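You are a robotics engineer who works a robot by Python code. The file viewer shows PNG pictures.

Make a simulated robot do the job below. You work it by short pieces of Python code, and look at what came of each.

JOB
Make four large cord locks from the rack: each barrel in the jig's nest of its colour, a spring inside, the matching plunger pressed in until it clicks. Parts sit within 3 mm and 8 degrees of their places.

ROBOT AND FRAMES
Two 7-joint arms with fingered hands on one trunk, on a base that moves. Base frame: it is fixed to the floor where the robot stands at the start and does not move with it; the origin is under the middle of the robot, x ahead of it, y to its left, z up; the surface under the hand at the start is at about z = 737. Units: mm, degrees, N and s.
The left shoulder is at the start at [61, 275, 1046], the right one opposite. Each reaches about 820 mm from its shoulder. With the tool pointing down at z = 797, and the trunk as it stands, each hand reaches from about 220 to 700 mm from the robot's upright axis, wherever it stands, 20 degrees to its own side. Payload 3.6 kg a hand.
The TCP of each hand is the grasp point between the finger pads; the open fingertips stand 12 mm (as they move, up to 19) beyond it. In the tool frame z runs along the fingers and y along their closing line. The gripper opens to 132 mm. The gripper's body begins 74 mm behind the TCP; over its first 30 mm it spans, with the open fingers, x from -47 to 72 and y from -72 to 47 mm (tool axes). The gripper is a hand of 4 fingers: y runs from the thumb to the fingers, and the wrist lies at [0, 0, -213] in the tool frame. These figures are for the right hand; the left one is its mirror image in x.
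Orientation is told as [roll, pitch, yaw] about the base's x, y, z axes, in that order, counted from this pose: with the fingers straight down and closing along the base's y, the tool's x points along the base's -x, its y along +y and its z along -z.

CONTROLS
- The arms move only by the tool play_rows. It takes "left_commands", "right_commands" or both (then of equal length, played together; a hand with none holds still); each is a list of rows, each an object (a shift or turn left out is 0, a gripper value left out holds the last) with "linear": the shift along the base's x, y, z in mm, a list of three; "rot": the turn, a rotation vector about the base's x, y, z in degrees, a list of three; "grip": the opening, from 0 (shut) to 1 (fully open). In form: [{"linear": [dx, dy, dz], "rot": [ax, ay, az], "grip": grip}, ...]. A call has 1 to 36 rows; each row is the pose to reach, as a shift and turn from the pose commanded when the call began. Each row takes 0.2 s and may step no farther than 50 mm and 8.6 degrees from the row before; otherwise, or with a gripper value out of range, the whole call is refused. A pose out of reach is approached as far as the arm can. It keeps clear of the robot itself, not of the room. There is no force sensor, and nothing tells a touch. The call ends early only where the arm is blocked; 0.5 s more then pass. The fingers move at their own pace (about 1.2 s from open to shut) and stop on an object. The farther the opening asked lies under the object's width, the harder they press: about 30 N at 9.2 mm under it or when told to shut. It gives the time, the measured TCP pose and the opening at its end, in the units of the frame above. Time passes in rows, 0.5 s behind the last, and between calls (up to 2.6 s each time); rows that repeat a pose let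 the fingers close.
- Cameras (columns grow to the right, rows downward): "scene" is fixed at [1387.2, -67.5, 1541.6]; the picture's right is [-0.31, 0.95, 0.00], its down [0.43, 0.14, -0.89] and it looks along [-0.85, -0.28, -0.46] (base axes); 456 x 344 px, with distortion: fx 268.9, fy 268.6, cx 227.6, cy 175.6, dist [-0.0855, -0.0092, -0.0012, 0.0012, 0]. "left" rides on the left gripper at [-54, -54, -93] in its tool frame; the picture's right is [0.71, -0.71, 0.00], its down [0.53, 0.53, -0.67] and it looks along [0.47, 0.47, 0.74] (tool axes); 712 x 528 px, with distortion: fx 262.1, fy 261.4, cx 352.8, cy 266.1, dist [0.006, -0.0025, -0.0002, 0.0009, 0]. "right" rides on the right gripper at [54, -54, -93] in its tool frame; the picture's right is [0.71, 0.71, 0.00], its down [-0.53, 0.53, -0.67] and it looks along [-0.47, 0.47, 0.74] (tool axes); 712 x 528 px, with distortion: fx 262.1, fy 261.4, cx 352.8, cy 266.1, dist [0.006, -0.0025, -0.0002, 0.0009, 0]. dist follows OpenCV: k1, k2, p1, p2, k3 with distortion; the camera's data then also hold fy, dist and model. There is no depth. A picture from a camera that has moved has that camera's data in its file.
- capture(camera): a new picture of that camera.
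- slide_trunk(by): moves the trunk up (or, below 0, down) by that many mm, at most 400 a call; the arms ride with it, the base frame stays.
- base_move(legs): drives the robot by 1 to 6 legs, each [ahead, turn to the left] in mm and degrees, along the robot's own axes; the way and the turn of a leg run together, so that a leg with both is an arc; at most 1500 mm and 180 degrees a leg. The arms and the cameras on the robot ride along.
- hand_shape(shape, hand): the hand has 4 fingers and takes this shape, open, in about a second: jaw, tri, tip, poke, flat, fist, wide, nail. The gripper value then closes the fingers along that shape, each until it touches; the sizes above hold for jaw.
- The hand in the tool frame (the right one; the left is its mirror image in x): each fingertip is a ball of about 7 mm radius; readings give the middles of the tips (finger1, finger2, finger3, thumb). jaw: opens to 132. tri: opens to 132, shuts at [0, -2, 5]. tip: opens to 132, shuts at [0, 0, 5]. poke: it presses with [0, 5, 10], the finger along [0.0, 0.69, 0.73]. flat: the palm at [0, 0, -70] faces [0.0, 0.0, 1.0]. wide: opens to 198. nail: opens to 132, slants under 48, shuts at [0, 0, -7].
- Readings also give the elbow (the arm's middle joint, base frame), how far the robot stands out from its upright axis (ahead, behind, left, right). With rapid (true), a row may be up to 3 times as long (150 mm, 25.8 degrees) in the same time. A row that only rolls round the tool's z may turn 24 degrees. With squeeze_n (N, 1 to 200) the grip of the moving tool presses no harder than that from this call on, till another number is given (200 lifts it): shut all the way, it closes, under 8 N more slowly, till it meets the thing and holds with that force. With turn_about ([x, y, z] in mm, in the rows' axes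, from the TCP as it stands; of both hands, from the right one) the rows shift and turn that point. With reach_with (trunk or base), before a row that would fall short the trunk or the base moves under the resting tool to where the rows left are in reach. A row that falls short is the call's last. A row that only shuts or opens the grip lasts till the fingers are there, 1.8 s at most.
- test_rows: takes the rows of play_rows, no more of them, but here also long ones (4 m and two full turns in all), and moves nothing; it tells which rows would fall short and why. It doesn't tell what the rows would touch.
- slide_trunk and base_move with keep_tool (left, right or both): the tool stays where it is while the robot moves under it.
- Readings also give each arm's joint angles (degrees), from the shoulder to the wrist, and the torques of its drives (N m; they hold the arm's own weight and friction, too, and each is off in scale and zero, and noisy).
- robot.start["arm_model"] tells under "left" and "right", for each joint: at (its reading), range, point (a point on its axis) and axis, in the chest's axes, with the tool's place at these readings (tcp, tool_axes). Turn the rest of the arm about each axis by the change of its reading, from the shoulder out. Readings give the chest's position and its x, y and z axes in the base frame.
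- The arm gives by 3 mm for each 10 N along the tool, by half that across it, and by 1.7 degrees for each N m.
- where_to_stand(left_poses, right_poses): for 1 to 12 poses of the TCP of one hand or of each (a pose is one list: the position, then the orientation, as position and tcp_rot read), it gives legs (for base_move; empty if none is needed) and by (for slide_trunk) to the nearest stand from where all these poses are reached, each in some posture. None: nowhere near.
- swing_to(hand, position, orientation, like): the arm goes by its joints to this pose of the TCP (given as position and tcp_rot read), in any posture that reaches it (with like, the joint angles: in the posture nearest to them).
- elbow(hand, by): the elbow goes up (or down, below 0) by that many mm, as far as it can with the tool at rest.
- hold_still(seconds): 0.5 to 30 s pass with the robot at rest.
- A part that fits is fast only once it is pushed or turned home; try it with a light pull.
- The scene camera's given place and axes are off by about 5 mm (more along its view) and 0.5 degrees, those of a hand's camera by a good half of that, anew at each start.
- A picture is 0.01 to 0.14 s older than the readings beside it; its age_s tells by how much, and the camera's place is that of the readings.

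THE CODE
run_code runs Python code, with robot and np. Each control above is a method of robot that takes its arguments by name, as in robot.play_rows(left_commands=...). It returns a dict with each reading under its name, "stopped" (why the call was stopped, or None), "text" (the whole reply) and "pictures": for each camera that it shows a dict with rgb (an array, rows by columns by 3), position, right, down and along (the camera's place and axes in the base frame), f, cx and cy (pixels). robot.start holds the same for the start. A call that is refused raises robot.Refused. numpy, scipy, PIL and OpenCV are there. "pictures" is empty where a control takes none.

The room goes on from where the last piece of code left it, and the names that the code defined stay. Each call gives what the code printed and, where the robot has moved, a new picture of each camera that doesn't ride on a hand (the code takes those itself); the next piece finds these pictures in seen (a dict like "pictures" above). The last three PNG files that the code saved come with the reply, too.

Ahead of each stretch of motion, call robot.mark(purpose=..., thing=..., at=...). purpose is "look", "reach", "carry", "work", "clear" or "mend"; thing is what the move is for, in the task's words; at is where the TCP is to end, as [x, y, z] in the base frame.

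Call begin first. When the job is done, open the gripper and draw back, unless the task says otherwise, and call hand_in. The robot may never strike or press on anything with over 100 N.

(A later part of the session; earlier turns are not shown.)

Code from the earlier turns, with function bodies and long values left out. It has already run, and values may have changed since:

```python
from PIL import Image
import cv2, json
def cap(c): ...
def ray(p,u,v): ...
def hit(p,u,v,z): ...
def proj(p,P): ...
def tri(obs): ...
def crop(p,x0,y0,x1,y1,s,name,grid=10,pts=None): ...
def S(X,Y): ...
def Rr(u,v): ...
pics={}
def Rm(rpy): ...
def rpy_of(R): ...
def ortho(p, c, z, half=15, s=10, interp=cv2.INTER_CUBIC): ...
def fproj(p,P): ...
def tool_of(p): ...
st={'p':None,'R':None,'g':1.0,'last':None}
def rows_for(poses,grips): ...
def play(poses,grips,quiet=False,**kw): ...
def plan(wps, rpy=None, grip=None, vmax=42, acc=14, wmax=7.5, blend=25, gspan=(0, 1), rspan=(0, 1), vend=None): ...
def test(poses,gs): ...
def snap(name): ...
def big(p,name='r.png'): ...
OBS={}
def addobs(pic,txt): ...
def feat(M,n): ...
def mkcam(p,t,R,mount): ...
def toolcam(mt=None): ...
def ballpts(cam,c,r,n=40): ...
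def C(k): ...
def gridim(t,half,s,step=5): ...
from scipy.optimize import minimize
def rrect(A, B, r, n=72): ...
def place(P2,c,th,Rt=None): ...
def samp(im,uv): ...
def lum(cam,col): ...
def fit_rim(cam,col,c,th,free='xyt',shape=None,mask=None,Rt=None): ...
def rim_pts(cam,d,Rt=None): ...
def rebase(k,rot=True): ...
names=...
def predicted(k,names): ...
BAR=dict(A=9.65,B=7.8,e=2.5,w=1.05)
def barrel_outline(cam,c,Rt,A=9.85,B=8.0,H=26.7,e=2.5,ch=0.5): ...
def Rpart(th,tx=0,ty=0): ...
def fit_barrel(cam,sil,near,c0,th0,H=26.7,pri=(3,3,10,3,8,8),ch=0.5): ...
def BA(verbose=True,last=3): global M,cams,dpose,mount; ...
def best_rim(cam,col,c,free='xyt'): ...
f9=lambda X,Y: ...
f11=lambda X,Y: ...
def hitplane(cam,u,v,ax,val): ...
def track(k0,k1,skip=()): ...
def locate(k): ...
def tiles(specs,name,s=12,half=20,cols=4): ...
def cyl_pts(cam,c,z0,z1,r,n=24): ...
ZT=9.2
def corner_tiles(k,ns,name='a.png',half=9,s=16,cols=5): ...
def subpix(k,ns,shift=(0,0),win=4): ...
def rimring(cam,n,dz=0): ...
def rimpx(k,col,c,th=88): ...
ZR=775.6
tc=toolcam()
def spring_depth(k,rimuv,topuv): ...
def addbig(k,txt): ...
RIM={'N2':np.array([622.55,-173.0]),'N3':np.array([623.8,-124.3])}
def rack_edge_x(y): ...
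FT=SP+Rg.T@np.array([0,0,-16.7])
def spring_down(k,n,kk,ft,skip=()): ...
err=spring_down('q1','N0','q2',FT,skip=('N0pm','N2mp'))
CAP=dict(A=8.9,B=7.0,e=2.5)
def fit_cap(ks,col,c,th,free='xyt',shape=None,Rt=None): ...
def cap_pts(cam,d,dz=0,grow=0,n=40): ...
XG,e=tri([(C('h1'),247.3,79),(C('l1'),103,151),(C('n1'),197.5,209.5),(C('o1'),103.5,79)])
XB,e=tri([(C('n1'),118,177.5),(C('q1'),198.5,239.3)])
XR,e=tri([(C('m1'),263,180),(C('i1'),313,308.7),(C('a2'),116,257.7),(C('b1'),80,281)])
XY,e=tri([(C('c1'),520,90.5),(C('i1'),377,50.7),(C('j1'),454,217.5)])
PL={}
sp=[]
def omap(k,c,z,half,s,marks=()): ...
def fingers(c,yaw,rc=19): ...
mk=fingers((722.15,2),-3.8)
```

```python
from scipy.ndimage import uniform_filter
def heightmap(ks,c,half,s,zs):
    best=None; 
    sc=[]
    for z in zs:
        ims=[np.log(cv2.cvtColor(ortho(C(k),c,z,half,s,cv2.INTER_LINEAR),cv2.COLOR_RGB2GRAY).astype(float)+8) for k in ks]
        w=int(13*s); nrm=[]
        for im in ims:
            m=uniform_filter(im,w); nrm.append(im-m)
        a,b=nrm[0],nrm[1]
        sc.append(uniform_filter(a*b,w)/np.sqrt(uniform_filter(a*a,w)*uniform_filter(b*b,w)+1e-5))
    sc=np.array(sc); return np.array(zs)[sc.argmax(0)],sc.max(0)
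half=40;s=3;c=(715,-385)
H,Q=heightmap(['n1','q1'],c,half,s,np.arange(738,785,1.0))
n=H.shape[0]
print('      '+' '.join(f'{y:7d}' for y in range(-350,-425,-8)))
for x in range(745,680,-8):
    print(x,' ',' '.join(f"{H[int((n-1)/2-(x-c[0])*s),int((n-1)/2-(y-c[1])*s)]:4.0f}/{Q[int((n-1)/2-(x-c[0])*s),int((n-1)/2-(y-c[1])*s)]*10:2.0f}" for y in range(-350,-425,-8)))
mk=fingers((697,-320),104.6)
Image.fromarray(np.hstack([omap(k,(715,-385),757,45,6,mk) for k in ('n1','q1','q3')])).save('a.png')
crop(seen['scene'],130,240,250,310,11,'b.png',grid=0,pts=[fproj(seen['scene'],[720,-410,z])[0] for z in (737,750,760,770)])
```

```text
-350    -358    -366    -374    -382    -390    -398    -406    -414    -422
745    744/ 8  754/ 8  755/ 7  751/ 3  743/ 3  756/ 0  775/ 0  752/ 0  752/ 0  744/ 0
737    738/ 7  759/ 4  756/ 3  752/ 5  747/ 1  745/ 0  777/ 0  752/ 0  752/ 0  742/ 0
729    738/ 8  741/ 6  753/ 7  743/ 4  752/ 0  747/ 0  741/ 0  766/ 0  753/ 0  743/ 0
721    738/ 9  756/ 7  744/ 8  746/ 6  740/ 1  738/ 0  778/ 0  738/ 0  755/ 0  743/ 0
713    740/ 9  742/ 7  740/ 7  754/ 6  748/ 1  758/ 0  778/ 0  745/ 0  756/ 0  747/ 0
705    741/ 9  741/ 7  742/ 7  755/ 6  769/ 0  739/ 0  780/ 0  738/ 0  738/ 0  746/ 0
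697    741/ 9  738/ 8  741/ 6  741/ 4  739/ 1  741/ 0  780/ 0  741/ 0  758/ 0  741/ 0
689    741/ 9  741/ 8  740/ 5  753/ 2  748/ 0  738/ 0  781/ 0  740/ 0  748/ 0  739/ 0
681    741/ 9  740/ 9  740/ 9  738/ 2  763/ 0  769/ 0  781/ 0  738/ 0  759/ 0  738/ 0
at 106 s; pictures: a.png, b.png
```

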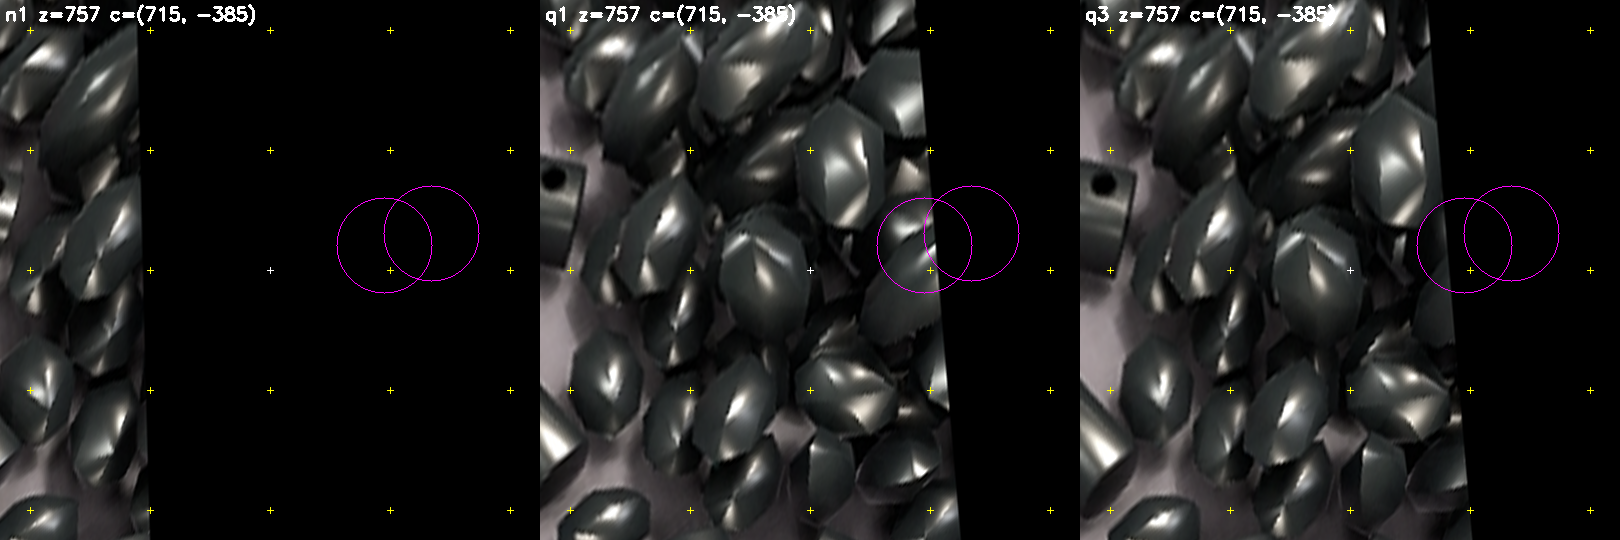

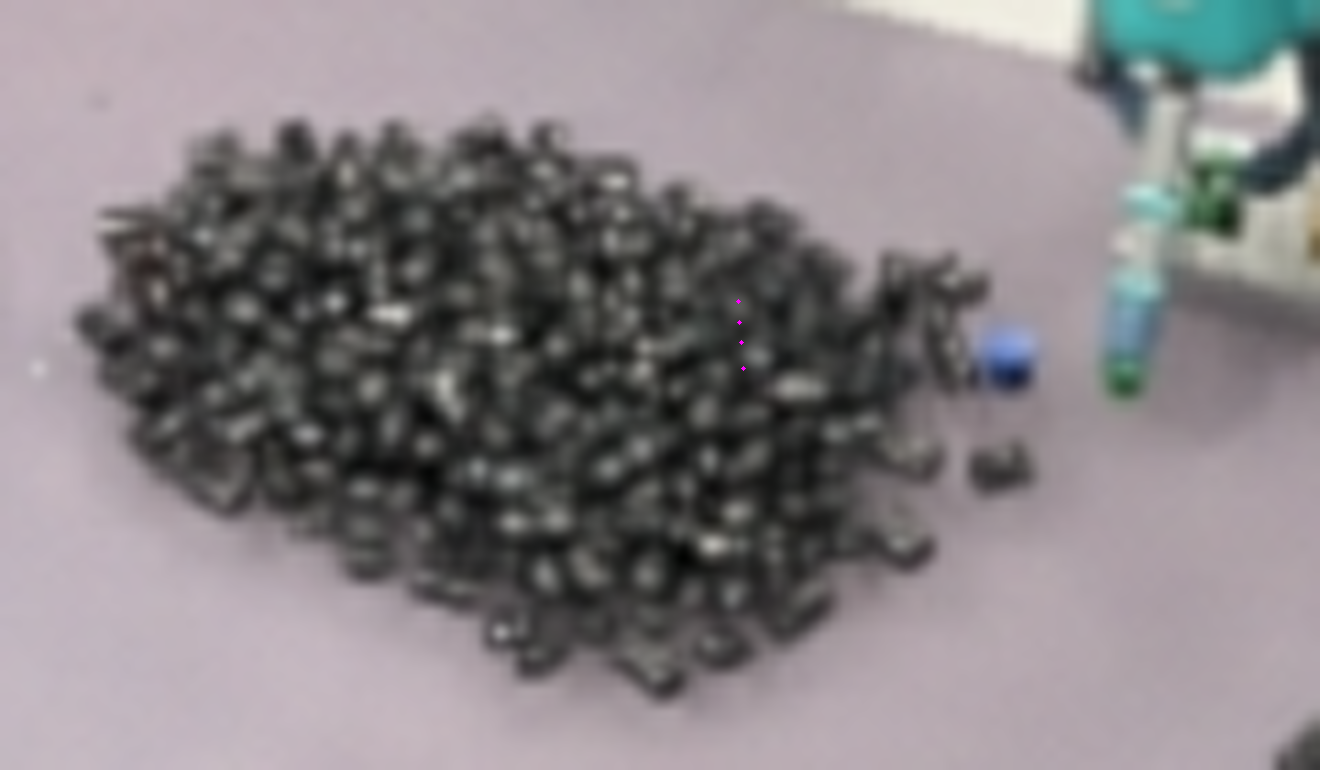

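```python
robot.mark(purpose="clear",thing="spring",at=[620,-268.3,810])
robot.mark(purpose="reach",thing="blue plunger",at=[697,-321,759])
rebase('q2',rot=False)
RB=Rm([0,-7.5,-75.4]); tg=np.array([697.0,-320.0,771])-RB@np.array([0,0.1,ZT]); print(tg)
ps,gs=plan([[620,-268.2,818],[tg[0],tg[1],818],tg],[0,-7.5,-75.4],grip=24/132,blend=[18,22],acc=8,vmax=16,vend=6,rspan=(0.1,0.8),gspan=(0.2,0.27))
print(len(ps),test(ps,gs))
# lowest side-finger height over the jig along the way
for (q,R),g in zip(ps,gs):
    f1=q+R@np.array([95,0,-3]); f3=q+R@np.array([-95,0,-3]); print(q.round(0),rpy_of(R).round(0),f1.round(0),f3.round(0),round(g*132))
```

```text
[ 696.6  -318.86  780.12]
18 every row is in reach
right fingertips at the last pose, as now bent (base frame): [[673.0, -228.0, 775.0], [712.0, -316.0, 776.0], [720.0, -408.0, 800.0], [683.0, -324.0, 776.0]]
[ 620. -268.  795.] [-0.  5. -2.] [ 525. -265.  806.] [ 715. -271.  789.] 16
[ 620. -268.  801.] [-0.  5. -3.] [ 526. -264.  813.] [ 715. -272.  796.] 16
[ 622. -269.  810.] [-0.  4. -6.] [ 528. -259.  820.] [ 716. -280.  806.] 16
[ 627. -273.  816.] [ -1.   4. -11.] [ 534. -254.  825.] [ 720. -291.  813.] 19
[ 634. -278.  818.] [ -1.   3. -17.] [ 544. -249.  825.] [ 725. -306.  817.] 24
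[ 642. -282.  818.] [ -2.   1. -24.] [ 555. -244.  823.] [ 729. -321.  819.] 24
[ 649. -287.  818.] [ -2.   0. -31.] [ 567. -239.  821.] [ 731. -336.  821.] 24
[ 657. -292.  818.] [ -2.  -1. -38.] [ 582. -234.  819.] [ 731. -351.  823.] 24
[ 664. -297.  818.] [ -2.  -2. -45.] [ 597. -230.  817.] [ 731. -364.  825.] 24
[ 671. -302.  818.] [ -2.  -4. -52.] [ 613. -227.  815.] [ 729. -377.  827.] 24
[ 679. -307.  818.] [ -1.  -5. -59.] [ 630. -226.  813.] [ 728. -388.  829.] 24
[ 686. -312.  817.] [ -1.  -6. -65.] [ 646. -226.  810.] [ 726. -397.  829.] 24
[ 692. -316.  812.] [ -1.  -7. -70.] [ 660. -227.  804.] [ 725. -404.  826.] 24
[ 696. -318.  804.] [ -0.  -7. -74.] [ 670. -227.  795.] [ 722. -409.  819.] 24
[ 697. -319.  795.] [  0.  -7. -75.] [ 673. -227.  786.] [ 720. -410.  811.] 24
[ 697. -319.  787.] [  0.  -7. -75.] [ 673. -227.  777.] [ 720. -410.  802.] 24
[ 697. -319.  782.] [  0.  -7. -75.] [ 673. -227.  772.] [ 720. -410.  797.] 24
[ 697. -319.  780.] [  0.  -7. -75.] [ 673. -227.  771.] [ 720. -410.  795.] 24
at 106 s; pictures: scene
```

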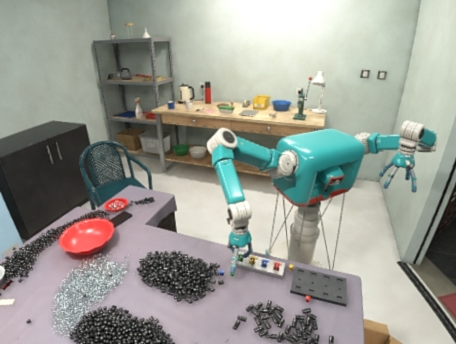

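```python
ps,gs=plan([[620,-268.2,818],[tg[0],tg[1],818],tg],[0,-7.5,-75.4],grip=24/132,blend=[18,22],acc=8,vmax=18,vend=6,wmax=8.2,rspan=(0.08,0.85),gspan=(0.2,0.22))
r=play(ps,gs)
p=snap('r1'); big(p)
d=fit_cap('r1','B',(697,-320,753.1),104.6,'xyt',shape=dict(A=8.6,B=6.8,e=2.5)); print(d)
crop(p,300,170,410,280,9,'a.png',grid=5,pts=cap_pts(C('r1'),d))
```

```text
t 109.2 n 15 stopped None | cmd [ 696.6  -318.86  780.12] [  0.   -7.5 -75.4] | read [696.4, -320.2, 780.4] [0.1, -7.4, -75.3] w 25.7
   tips [[93.5, 0.6, -7.0], [-0.4, 19.4, 5.5], [-90.7, 0.5, -4.0], [0.4, -19.3, 4.8]] q [33.8, 118.3, -66.3, 97.6, 109.1, -56.7, 20.4] tq [2.41, 11.58, 4.09, -1.76, -0.07, -0.03, -0.01]
    ["right joints allow a turn about the tool's z of: [150.0, -190.0]"]
r1 tool from cam [ 696.23 -319.03  779.34] [  0.1   -7.41 -75.29]
{'x': 696.12, 'y': -320.84, 'z': 753.1, 't': 103.08, 'A': 8.6, 'B': 6.8, 'e': 2.5, 'score': 8.31}
at 109 s; pictures: scene, r.png, a.png
```

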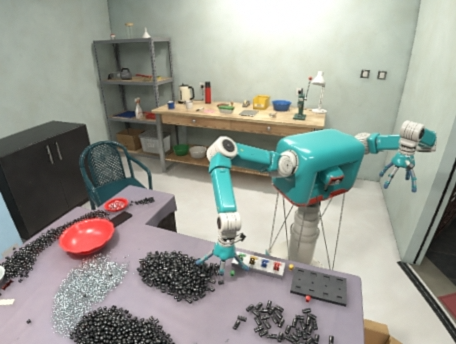

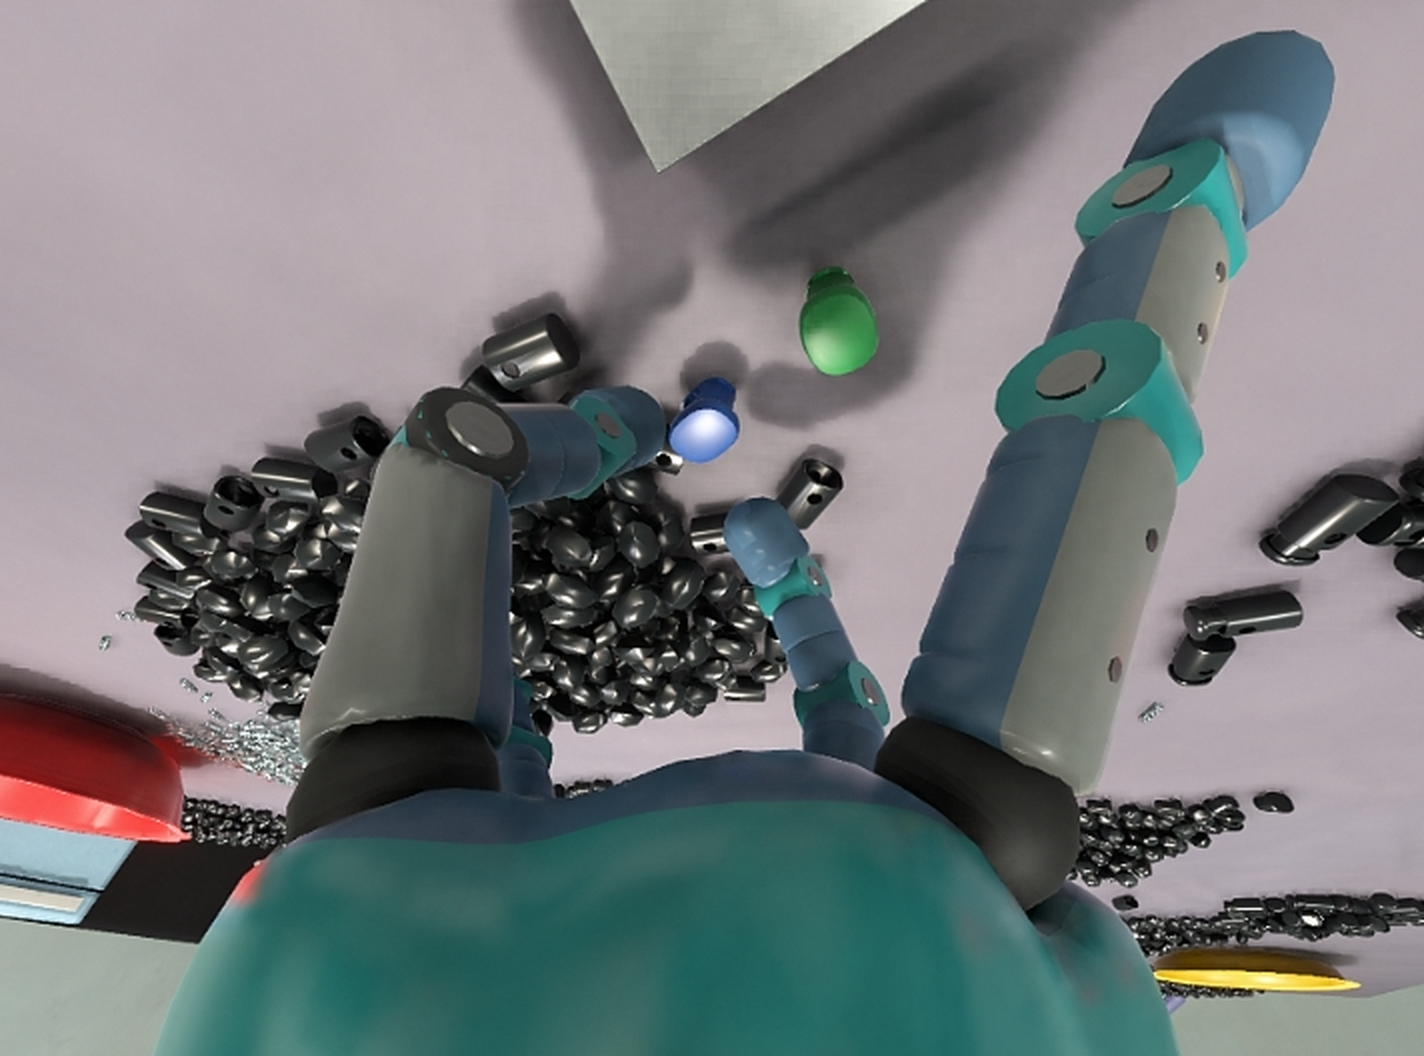

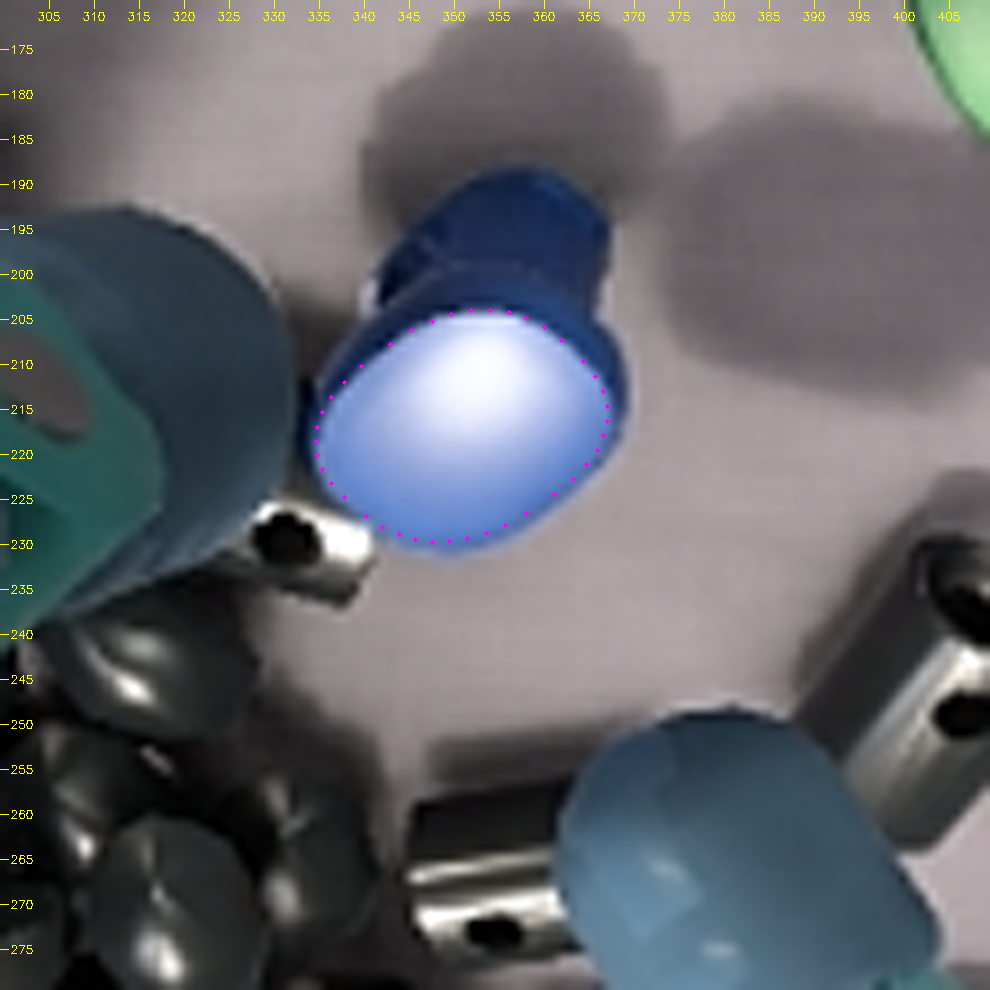

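```python
EXTRA={}
_feat=feat
def feat(M,n): return EXTRA[n] if n in EXTRA else _feat(M,n)
CAP=dict(A=8.6,B=6.8,e=2.5)
dG=fit_cap(['l1','n1','o1'],'G',(686.9,-280.7,753.1),-1.5,'xyt'); dB=fit_cap(['n1','q1'],'B',(697,-320,753.1),104.6,'xyt'); print(dG,dB)
EXTRA['capG']=np.array([dG['x'],dG['y'],753.1]); EXTRA['capB']=np.array([dB['x'],dB['y'],753.1])
def capobs(k,col,th):
    d=fit_cap(k,col,hit(C(k),*fproj(C(k),EXTRA['cap'+col])[0],753.1),th,'xyt'); return ('cap'+col,*fproj(C(k),[d['x'],d['y'],d['z']])[0])
q=subpix('r1',['Jpm']); print(q)
OBS['r1']+=[capobs('r1','G',-1.5),capobs('r1','B',104)]
cam=locate('r1'); t,R=cam['tool']
d=fit_cap('r1','B',(697,-320,753.1),104.6,'xyt'); print(d)
print(fproj(cam,[[719,-407,760]]))
half=40;s=3;c=(725,-395)
H,Q=heightmap(['r1','q1'],c,half,s,np.arange(738,785,1.0)); n=H.shape[0]
print('      '+' '.join(f'{y:7d}' for y in range(-360,-425,-8)))
for x in range(755,690,-8):
    print(x,' ',' '.join(f"{H[int((n-1)/2-(x-c[0])*s),int((n-1)/2-(y-c[1])*s)]:4.0f}/{Q[int((n-1)/2-(x-c[0])*s),int((n-1)/2-(y-c[1])*s)]*10:2.0f}" for y in range(-360,-425,-8)))
Image.fromarray(np.hstack([omap(k,(725,-395),758,45,6,mk) for k in ('r1','q1','start')])).save('a.png')
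```

```text
{'x': 687.0, 'y': -280.46, 'z': 753.1, 't': 1.1, 'A': 8.6, 'B': 6.8, 'e': 2.5, 'score': 5.61} {'x': 696.86, 'y': -319.94, 'z': 753.1, 't': 106.85, 'A': 8.6, 'B': 6.8, 'e': 2.5, 'score': 6.81}
[[328.58  85.95]]
r1 dpose [ 0.87  0.62 -0.39 -0.    0.02  0.12] rms 0.59 tool [ 697.11 -318.41  778.94] [  0.08  -7.41 -75.16]
{'x': 696.75, 'y': -320.06, 'z': 753.1, 't': 103.27, 'A': 8.6, 'B': 6.8, 'e': 2.5, 'score': 8.29}
[[257.35 293.02]]
         -360    -368    -376    -384    -392    -400    -408    -416    -424
755    740/ 6  753/ 5  762/ 4  767/ 6  757/ 3  756/ 4  761/ 4  755/ 1  744/ 1
747    754/ 7  758/ 5  764/ 7  756/ 5  759/ 3  759/ 4  742/ 4  740/ 2  747/ 1
739    784/ 4  759/ 4  755/ 7  756/ 7  763/ 5  780/ 4  745/ 6  752/ 5  750/ 0
731    751/ 4  754/ 4  755/ 7  752/ 5  765/ 6  780/ 5  754/ 3  756/ 1  740/ 4
723    755/ 8  745/ 6  756/ 6  765/ 6  773/ 4  775/ 5  769/ 4  758/ 1  740/ 1
715    744/ 6  742/ 7  742/ 6  764/ 6  761/ 6  775/ 3  742/ 2  755/ 1  750/ 0
707    744/ 5  742/ 5  760/ 5  762/ 4  762/ 5  745/ 3  757/ 4  757/ 2  744/ 3
699    783/ 4  750/ 3  738/ 3  752/ 3  751/ 4  744/ 5  742/ 5  738/ 4  755/ 0
691    745/ 3  759/ 4  756/ 4  746/ 4  746/ 4  744/ 2  744/ 2  744/ 2  768/ 0
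at 109 s; pictures: a.png
```

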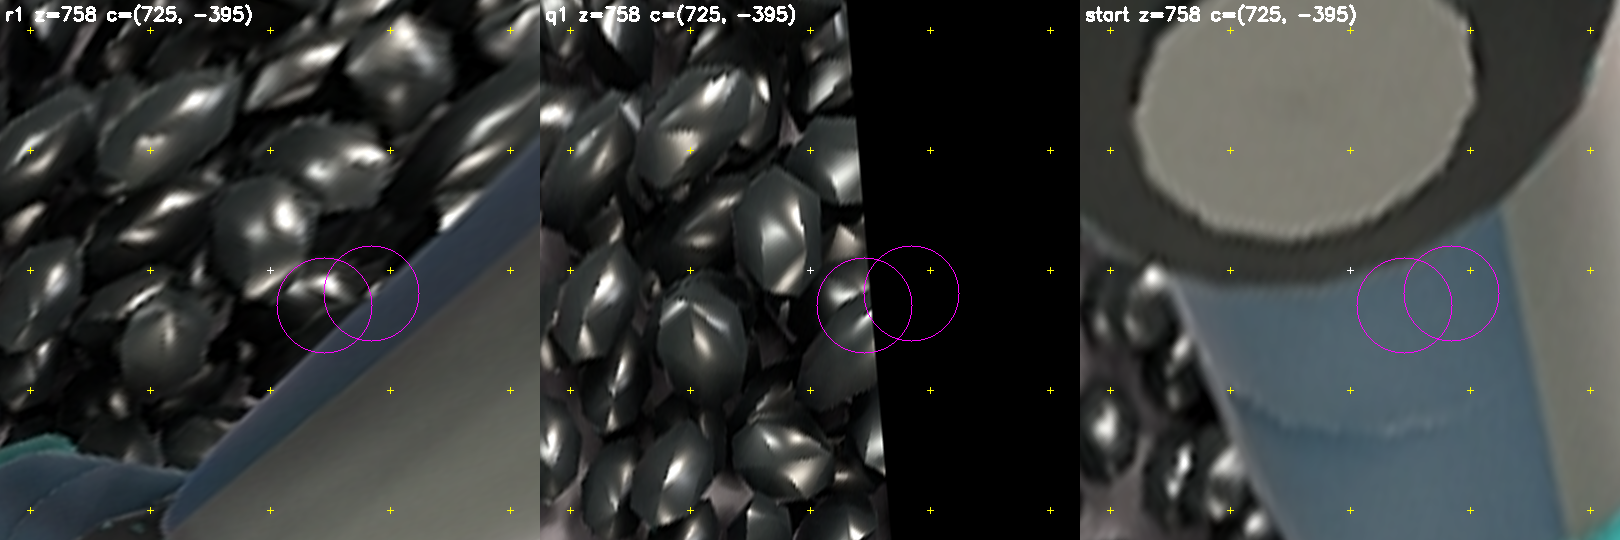

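```python
rebase('r1',rot=False); p0=st['p'].copy(); Rs=st['R']
RB=Rm([0,-8.7,-76]); tg=np.array([696.75,-320.05,750.2])-RB@np.array([0,0.1,ZT]); print(tg)
r=play([(p0+(tg-p0)*[g,g,f],RB) for g,f in ((.7,.3),(1,.65),(1,.88),(1,1))],[24/132]*4)
p=snap('r2'); q=subpix('r2',['Jpm']); OBS['r2']+=[capobs('r2','G',-1.5),capobs('r2','B',104)]; print(OBS['r2'])
cam=locate('r2'); t,R=cam['tool']
d=fit_cap('r2','B',(697,-320,753.1),104.6,'xyt'); print(d,'pinch middle',t+R@np.array([0,0.1,ZT]))
crop(p,305,190,405,290,10,'a.png',grid=5,pts=np.vstack([cap_pts(cam,d),fproj(tc,[[0,0,ZT]])]))
```

```text
[ 696.32 -318.72  759.29]
t 110.3 n 4 stopped None | cmd [ 696.32 -318.72  759.29] [ -0.   -8.7 -76. ] | read [695.6, -319.3, 761.2] [0.2, -8.7, -76.1] w 25.7
   tips [[93.5, 0.6, -7.0], [-0.4, 19.4, 5.5], [-90.7, 0.5, -4.0], [0.4, -19.3, 4.8]] q [32.6, 116.1, -66.4, 97.7, 105.7, -55.3, 24.0] tq [2.26, 11.56, 4.12, -1.57, -0.09, -0.04, 0.02]
    ["right joints allow a turn about the tool's z of: [140.0, -190.0]"]
r2 tool from cam [ 695.75 -318.86  758.63] [  0.07  -8.55 -76.02]
[('Jpm', 315.9604187011719, 107.6578140258789), ('capG', np.float64(423.9195016275372), np.float64(193.2357491657288)), ('capB', np.float64(347.0935024425089), np.float64(243.57272062920873))]
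r2 dpose [ 1.07  0.33  0.6  -0.01 -0.    0.06] rms 0.35 tool [ 696.81 -318.52  759.23] [  0.06  -8.56 -75.96]
{'x': 696.48, 'y': -320.01, 'z': 753.1, 't': 102.13, 'A': 8.6, 'B': 6.8, 'e': 2.5, 'score': 7.58} pinch middle [ 697.25 -319.82  750.13]
at 110 s; pictures: scene, a.png
```

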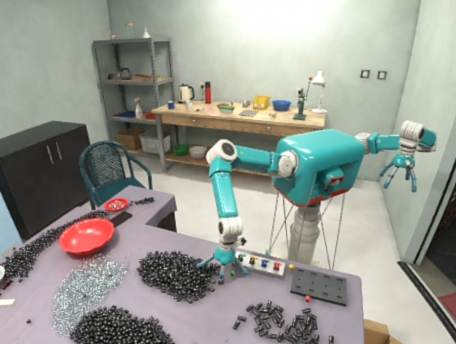

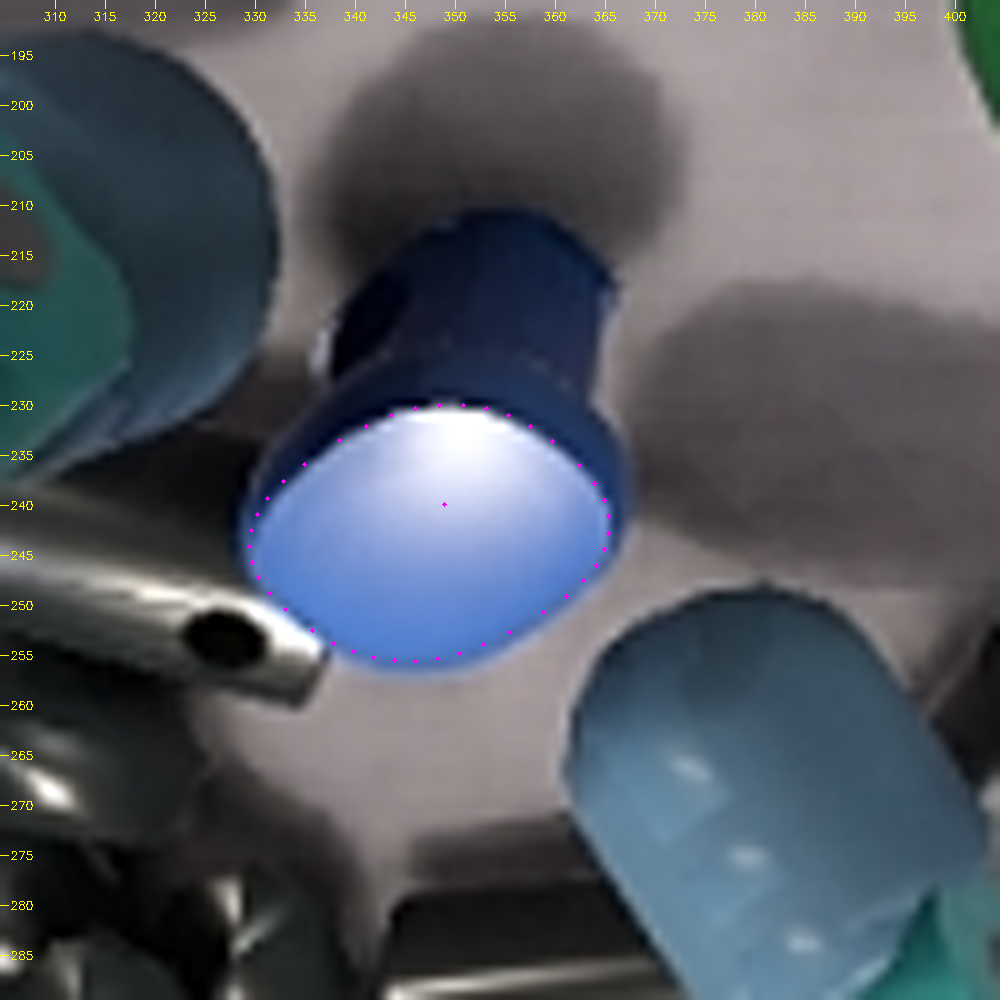

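```python
p0=st['p']+[-0.7,-0.15,0]; R_=st['R']
r=play([(p0,R_),(p0,R_)],[24/132,0],squeeze_n=4)
p=snap('r3'); crop(p,305,190,405,290,7,'a.png',grid=5)
robot.mark(purpose="carry",thing="blue plunger",at=[622.5,-171.5,790])
r=play([(p0+[0,0,dz],R_) for dz in (5,13,21)],[0]*3)
p=snap('r4'); crop(p,305,190,405,290,10,'b.png',grid=5)
```

```text
t 111.5 n 2 stopped None | cmd [ 695.62 -318.87  759.29] [ -0.   -8.7 -76. ] | read [695.5, -319.5, 761.4] [0.1, -8.7, -76.1] w 14.3
   tips [[90.7, 0.1, -5.3], [-0.4, 11.7, 5.4], [-90.7, 0.1, -4.5], [0.2, -12.7, 5.3]] q [32.6, 116.2, -66.4, 97.7, 105.7, -55.4, 24.0] tq [2.63, 11.43, 4.26, -1.82, -0.04, -0.13, 0.01]
    ["right joints allow a turn about the tool's z of: [140.0, -190.0]"]
r3 tool from cam [ 695.65 -318.99  758.85] [  0.06  -8.58 -76.01]
t 112.6 n 3 stopped None | cmd [ 695.62 -318.87  780.29] [ -0.   -8.7 -76. ] | read [695.3, -319.6, 783.1] [0.1, -8.7, -76.1] w 14.0
   tips [[87.1, 0.4, -0.8], [-0.4, 11.7, 5.4], [-89.3, 0.0, -3.5], [0.2, -12.7, 5.3]] q [33.4, 118.5, -65.4, 98.5, 107.4, -57.4, 22.8] tq [3.25, 11.2, 4.53, -2.33, 0.02, -0.18, -0.02]
    ["right joints allow a turn about the tool's z of: [150.0, -190.0]"]
r4 tool from cam [ 696.29 -321.    783.19] [  0.02  -8.64 -75.93]
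at 113 s; pictures: scene, a.png, b.png
```

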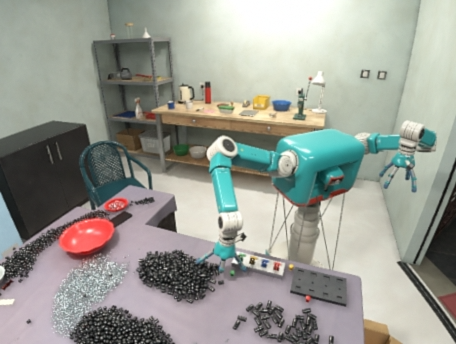

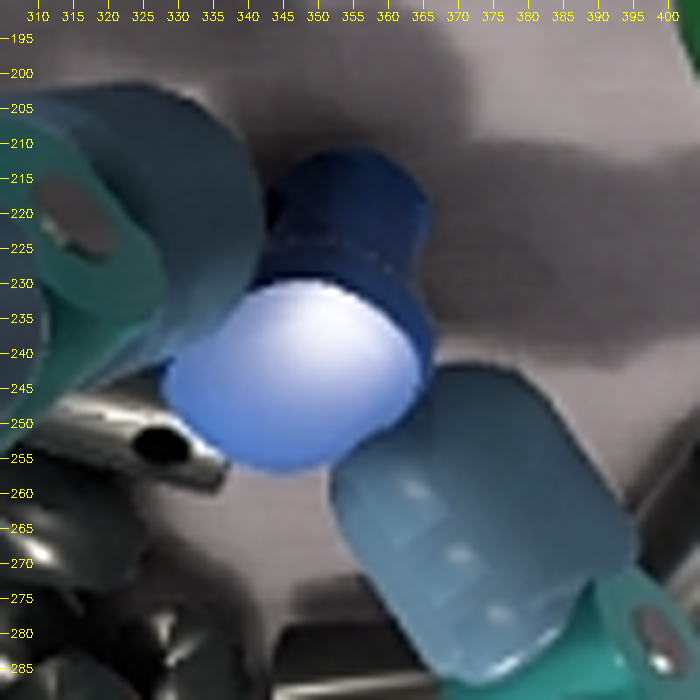

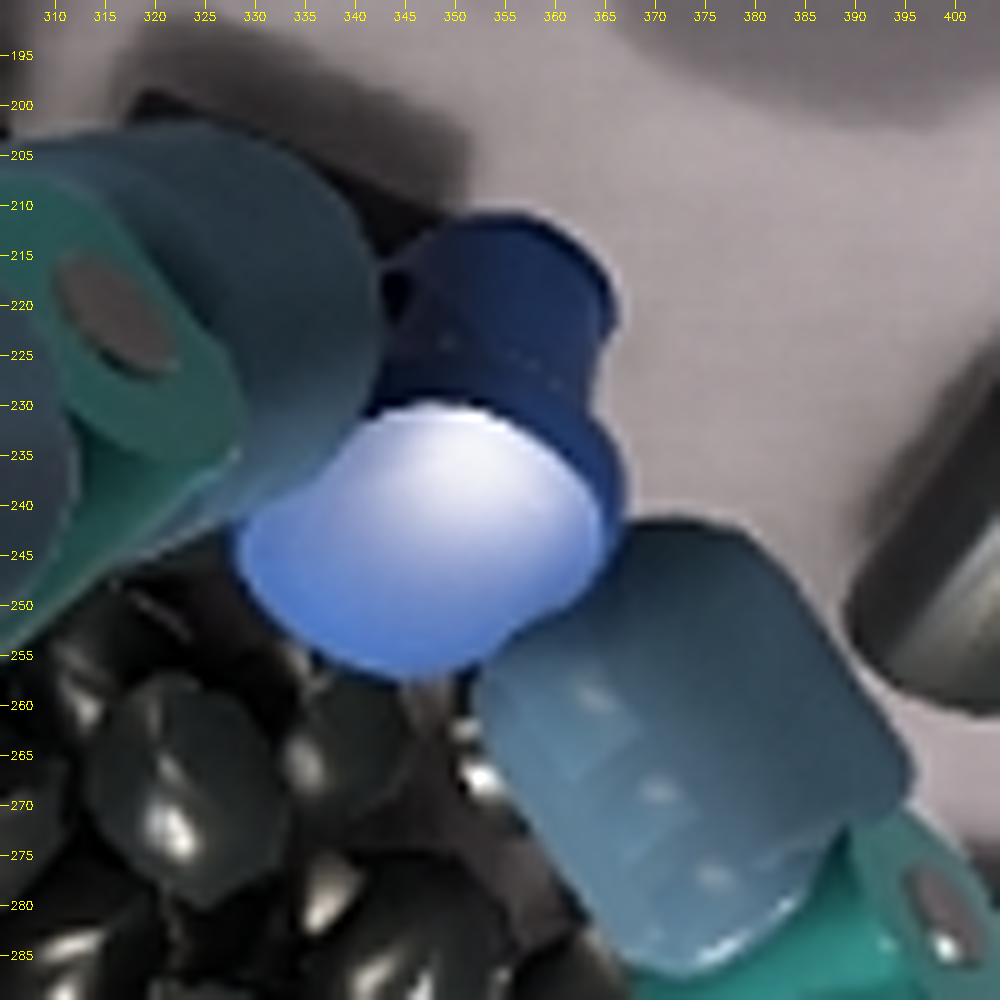

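```python
import inspect
print(st, RIM, ZR, ZT, BAR, CAP, PL)
print(list(pics.keys()))
print(list(cams.keys()))
snap('r5')
big(pics['r5'])
```

```text
{'p': array([ 695.62, -318.87,  780.29]), 'R': array([[-0.24,  0.97,  0.04],
       [ 0.96,  0.24, -0.15],
       [-0.15,  0.  , -0.99]]), 'g': 0, 'last': {'stopped': None, 'text': "t: 112.6\nleft_position: [294.6, 296.8, 1037.6]\nleft_tcp_rot: [0.0, 0.2, 44.7]\nleft_gripper_width: 132.0\nleft_shape: jaw\nleft_fingertips: [[-72.7, 0.9, 4.8], [-0.8, 72.9, 5.0], [73.3, 0.0, 4.9], [0.8, -72.6, 5.7]]\nleft_joint angles: [110.0, 34.4, -58.0, 87.8, -71.5, 108.9, -7.3]\nleft_joint torques: [12.94, 4.45, 5.19, -0.66, -0.02, 0.03, 0.06]\nleft_elbow: [64.8, 438.6, 1151.9]\nright_position: [695.3, -319.6, 783.1]\nright_tcp_rot: [0.1, -8.7, -76.1]\nright_gripper_width: 14.0\nright_shape: tip\nright_fingertips: [[87.1, 0.4, -0.8], [-0.4, 11.7, 5.4], [-89.3, 0.0, -3.5], [0.2, -12.7, 5.3]]\nright_joint angles: [33.4, 118.5, -65.4, 98.5, 107.4, -57.4, 22.8]\nright_joint torques: [3.25, 11.2, 4.53, -2.33, 0.02, -0.18, -0.02]\nright_elbow: [468.3, -393.8, 1148.4]\nright joints allow a turn about the tool's z of: [150.0, -190.0]\ntrunk travel left (down, up): [-300.0, 376.0]\nrobot x, y, heading: [22.2, -26.1, 44.8]\nstands out: [498.0, 261.0, 371.0, 765.0]\nchest position: [42.2, -12.2, 1021.7]\nchest axes: [[0.7072, 0.7003, -0.0967], [-0.7036, 0.7106, 0.0002], [0.0688, 0.068, 0.9953]]", 't': 112.6, 'left_position': [294.6, 296.8, 1037.6], 'left_tcp_rot': [0.0, 0.2, 44.7], 'left_gripper_width': 132.0, 'left_shape': 'jaw', 'left_fingertips': [[-72.7, 0.9, 4.8], [-0.8, 72.9, 5.0], [73.3, 0.0, 4.9], [0.8, -72.6, 5.7]], 'left_joint angles': [110.0, 34.4, -58.0, 87.8, -71.5, 108.9, -7.3], 'left_joint torques': [12.94, 4.45, 5.19, -0.66, -0.02,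 0.03, 0.06], 'left_elbow': [64.8, 438.6, 1151.9], 'right_position': [695.3, -319.6, 783.1], 'right_tcp_rot': [0.1, -8.7, -76.1], 'right_gripper_width': 14.0, 'right_shape': 'tip', 'right_fingertips': [[87.1, 0.4, -0.8], [-0.4, 11.7, 5.4], [-89.3, 0.0, -3.5], [0.2, -12.7, 5.3]], 'right_joint angles': [33.4, 118.5, -65.4, 98.5, 107.4, -57.4, 22.8], 'right_joint torques': [3.25, 11.2, 4.53, -2.33, 0.02, -0.18, -0.02], 'right_elbow': [468.3, -393.8, 1148.4], "right joints allow a turn about the tool's z of": [150.0, -190.0], 'trunk travel left (down, up)': [-300.0, 376.0], 'robot x, y, heading': [22.2, -26.1, 44.8], 'stands out': [498.0, 261.0, 371.0, 765.0], 'chest position': [42.2, -12.2, 1021.7], 'chest axes': [[0.7072, 0.7003, -0.0967], [-0.7036, 0.7106, 0.0002], [0.0688, 0.068, 0.9953]], 'pictures': {}}} {'N2': array([ 622.45, -172.8 ]), 'N3': array([ 623.8, -124.3]), 'N1': array([ 620.55, -220.87]), 'N0': array([ 619.65, -268.  ])} 775.6 9.2 {'A': 9.65, 'B': 7.8, 'e': 2.5, 'w': 1.05} {'A': 8.6, 'B': 6.8, 'e': 2.5} {'G': {'x': 686.8, 'y': -280.47, 'z': 753.21, 't': -1.55, 'A': 8.17, 'B': 6.85, 'e': 2.55, 'score': 6.19}, 'B': {'x': 697.02, 'y': -320.03, 'z': 752.84, 't': 104.62, 'A': 8.64, 'B': 6.48, 'e': 2.45, 'score': 7.34}, 'R': {'x': 722.15, 'y': 2.02, 'z': 753.0, 't': -3.78, 'A': 8.39, 'B': 6.76, 'e': 2.55, 'score': 4.8}, 'Y': {'x': 589.65, 'y': -71.36, 'z': 753.62, 't': -11.82, 'A': 8.85, 'B': 7.15, 'e': 2.54, 'score': 9.5}}
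['start', 't0', 't1', 'a1', 'a2', 'a3', 'b1', 'b2', 'c1', 'c2', 'c3', 'd1', 'd2', 'e1', 'e1b', 'e2', 'f1', 'f2', 'g1', 'g2', 'h1', 'h2', 'h3', 'i1', 'i2', 'i3', 'i4', 'i5', 'j1', 'j2', 'j3', 'j4', 'k1', 'k2', 'k3', 'k4', 'l1', 'l2', 'l3', 'm1', 'm2', 'm3', 'm4', 'm5', 'm6', 'm7', 'm8', 'n1', 'n2', 'n3', 'o1', 'o2', 'o3', 'o4', 'q1', 'q2', 'q3', 'r1', 'r2', 'r3', 'r4']
['t1', 'a1', 'start', 'a2', 'b1', 'd1', 'f1', 'h1', 'h2', 'c1', 'i1', 'j1', 'g1', 'j2', 'k1', 'k2', 'l1', 'l2', 'm1', 'm2', 'm3', 'm6', 'n1', 'n2', 'o1', 'n3', 'o2', 'q1', 'q2', 'r1', 'r2']
r5 tool from cam [ 696.4  -321.01  783.1 ] [  0.04  -8.64 -75.95]
at 116 s; pictures: r.png
```

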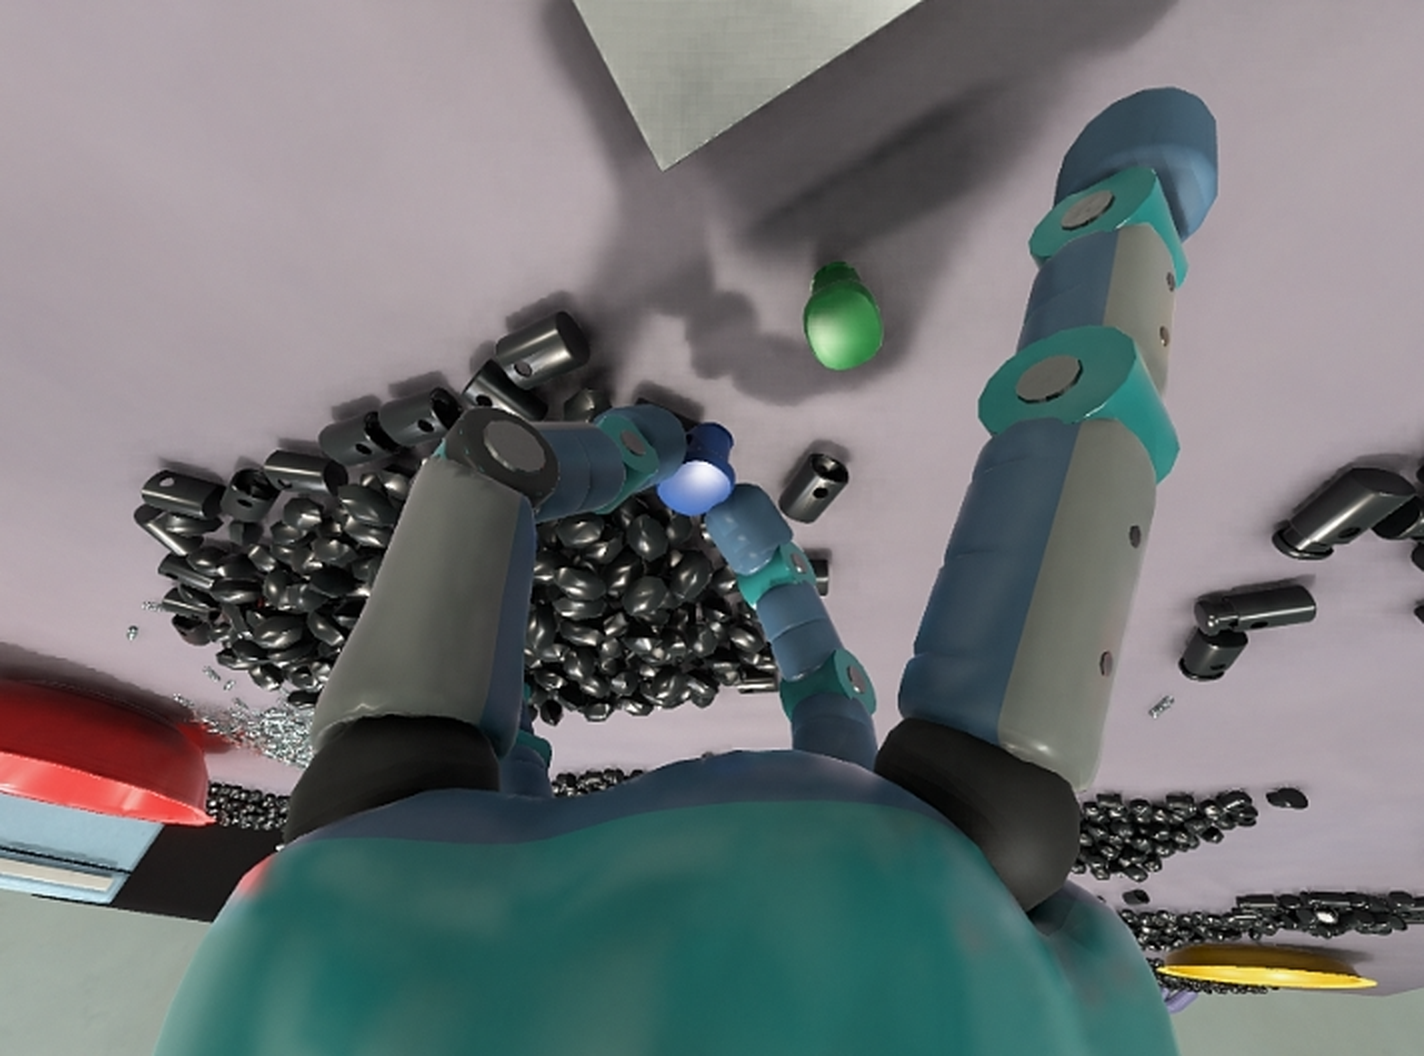

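```python
crop(pics['r5'],315,195,385,275,12,'a.png')
c2=C('r2'); print(c2['tool'])
print(tc.keys())
print(mount)
```

```text
(array([ 696.81, -318.52,  759.23]), array([[-0.24,  0.97,  0.04],
       [ 0.96,  0.24, -0.14],
       [-0.15,  0.  , -0.99]]))
dict_keys(['position', 'right', 'down', 'along', 'f', 'cx', 'cy', 'fy', 'dist', 'model', 'age_s', 'rgb', 'cmd', 'last', 'tool'])
[-0.93  2.6   3.36 -0.52 -0.16 -0.13]
at 116 s; pictures: a.png
```

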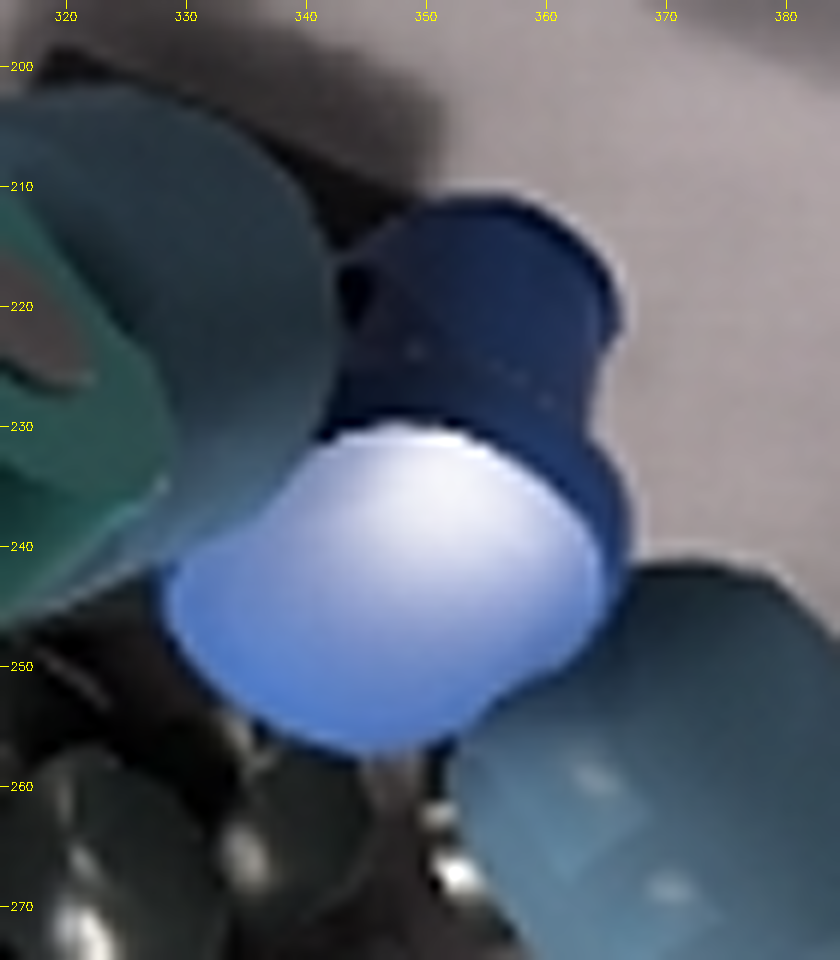

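```python
t2,R2=C('r2')['tool']
capT=R2.T@(np.array([696.48,-320.01,753.1])-t2)
axT=R2.T@np.array([0,0,-1.])
print('cap in tool r2',capT,axT, fproj(tc,capT[None]))
# now: same tool-z plane, pixel (346.3,243.7)
cT=hitplane(tc,346.3,243.7,2,capT[2]); print('cap now',cT)
capT=0.5*(capT+np.array([cT[0],cT[1],capT[2]]))
footT=capT+16*axT
held=dict(cap=capT,ax=axT,foot=footT)
rpyB=[0,-8.6,-91.5]; Rb=Rm(rpyB)
tgt=np.r_[RIM['N2'],ZR+4]-Rb@footT
print('tgt',tgt,'axis',Rb@axT)
robot.mark(purpose='carry',thing='blue plunger',at=[float(tgt[0]),float(tgt[1]),790.0])
ps,gs=plan([[692,-311,808],[tgt[0]+1.5,tgt[1]-3,810],tgt],rpy=rpyB,vmax=42,acc=12,blend=[25,20],rspan=(0.1,0.85),vend=7)
for p,R in ps: print(p,rpy_of(R))
test(ps,gs)
```

```text
cap in tool r2 [-0.43 -0.69  6.26] [ 0.15 -0.    0.99] [[347.21 243.49]]
cap now [-0.82 -0.9   6.26]
tgt [ 623.3  -171.26  801.7 ] axis [-0. -0. -1.]
[ 694.99 -317.51  784.99] [ -0.   -8.7 -76. ]
[ 691.99 -311.16  797.88] [  0.    -8.69 -77.41]
[ 682.5  -291.67  808.16] [  0.    -8.68 -79.43]
[ 667.29 -260.72  808.74] [  0.    -8.66 -81.83]
[ 653.35 -232.35  809.15] [  0.    -8.65 -84.4 ]
[ 641.95 -209.14  809.49] [  0.    -8.63 -86.91]
[ 633.07 -191.09  809.75] [  0.    -8.62 -89.14]
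[ 626.75 -178.22  809.48] [  0.    -8.6  -90.88]
[ 623.84 -172.32  804.31] [  0.   -8.6 -91.5]
[ 623.3  -171.26  801.7 ] [  0.   -8.6 -91.5]
at 117 s; pictures: scene
```

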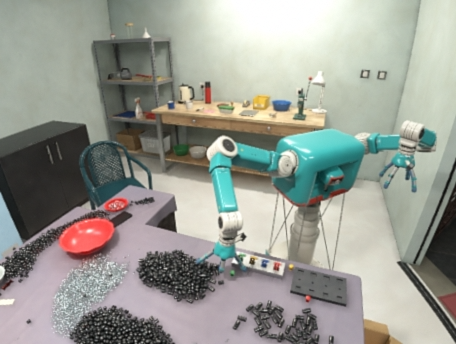

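```python
r=play(ps,gs)
snap('r6'); big(pics['r6'])
print(predicted('r6',[n for n in names if n[0] in 'NJK']) if isinstance(names,(list,tuple)) else type(names))
crop(pics['r6'],315,175,395,275,10,'a.png')
```

```text
t 122.0 n 10 stopped None | cmd [ 623.3  -171.26  801.7 ] [  0.   -8.6 -91.5] | read [622.1, -171.4, 804.0] [0.2, -8.8, -91.1] w 14.0
   tips [[87.1, 0.4, -0.8], [-0.4, 11.7, 5.4], [-89.3, 0.0, -3.5], [0.2, -12.7, 5.3]] q [38.5, 109.0, -48.3, 117.3, 97.1, -76.6, 70.3] tq [4.44, 9.17, 5.25, -0.48, -0.05, -0.22, 0.03]
    ["right joints allow a turn about the tool's z of: [100.0, -240.0]"]
r6 tool from cam [ 621.98 -172.34  801.71] [  0.1   -8.76 -91.08]
{'Kpp': array([-4141957.52,  1924528.16]), 'Kpm': array([652.51, 156.96]), 'Kmp': array([ 2448.74, -1803.07]), 'Kmm': array([ 581.68, -193.52])}
at 123 s; pictures: scene, r.png, a.png
```

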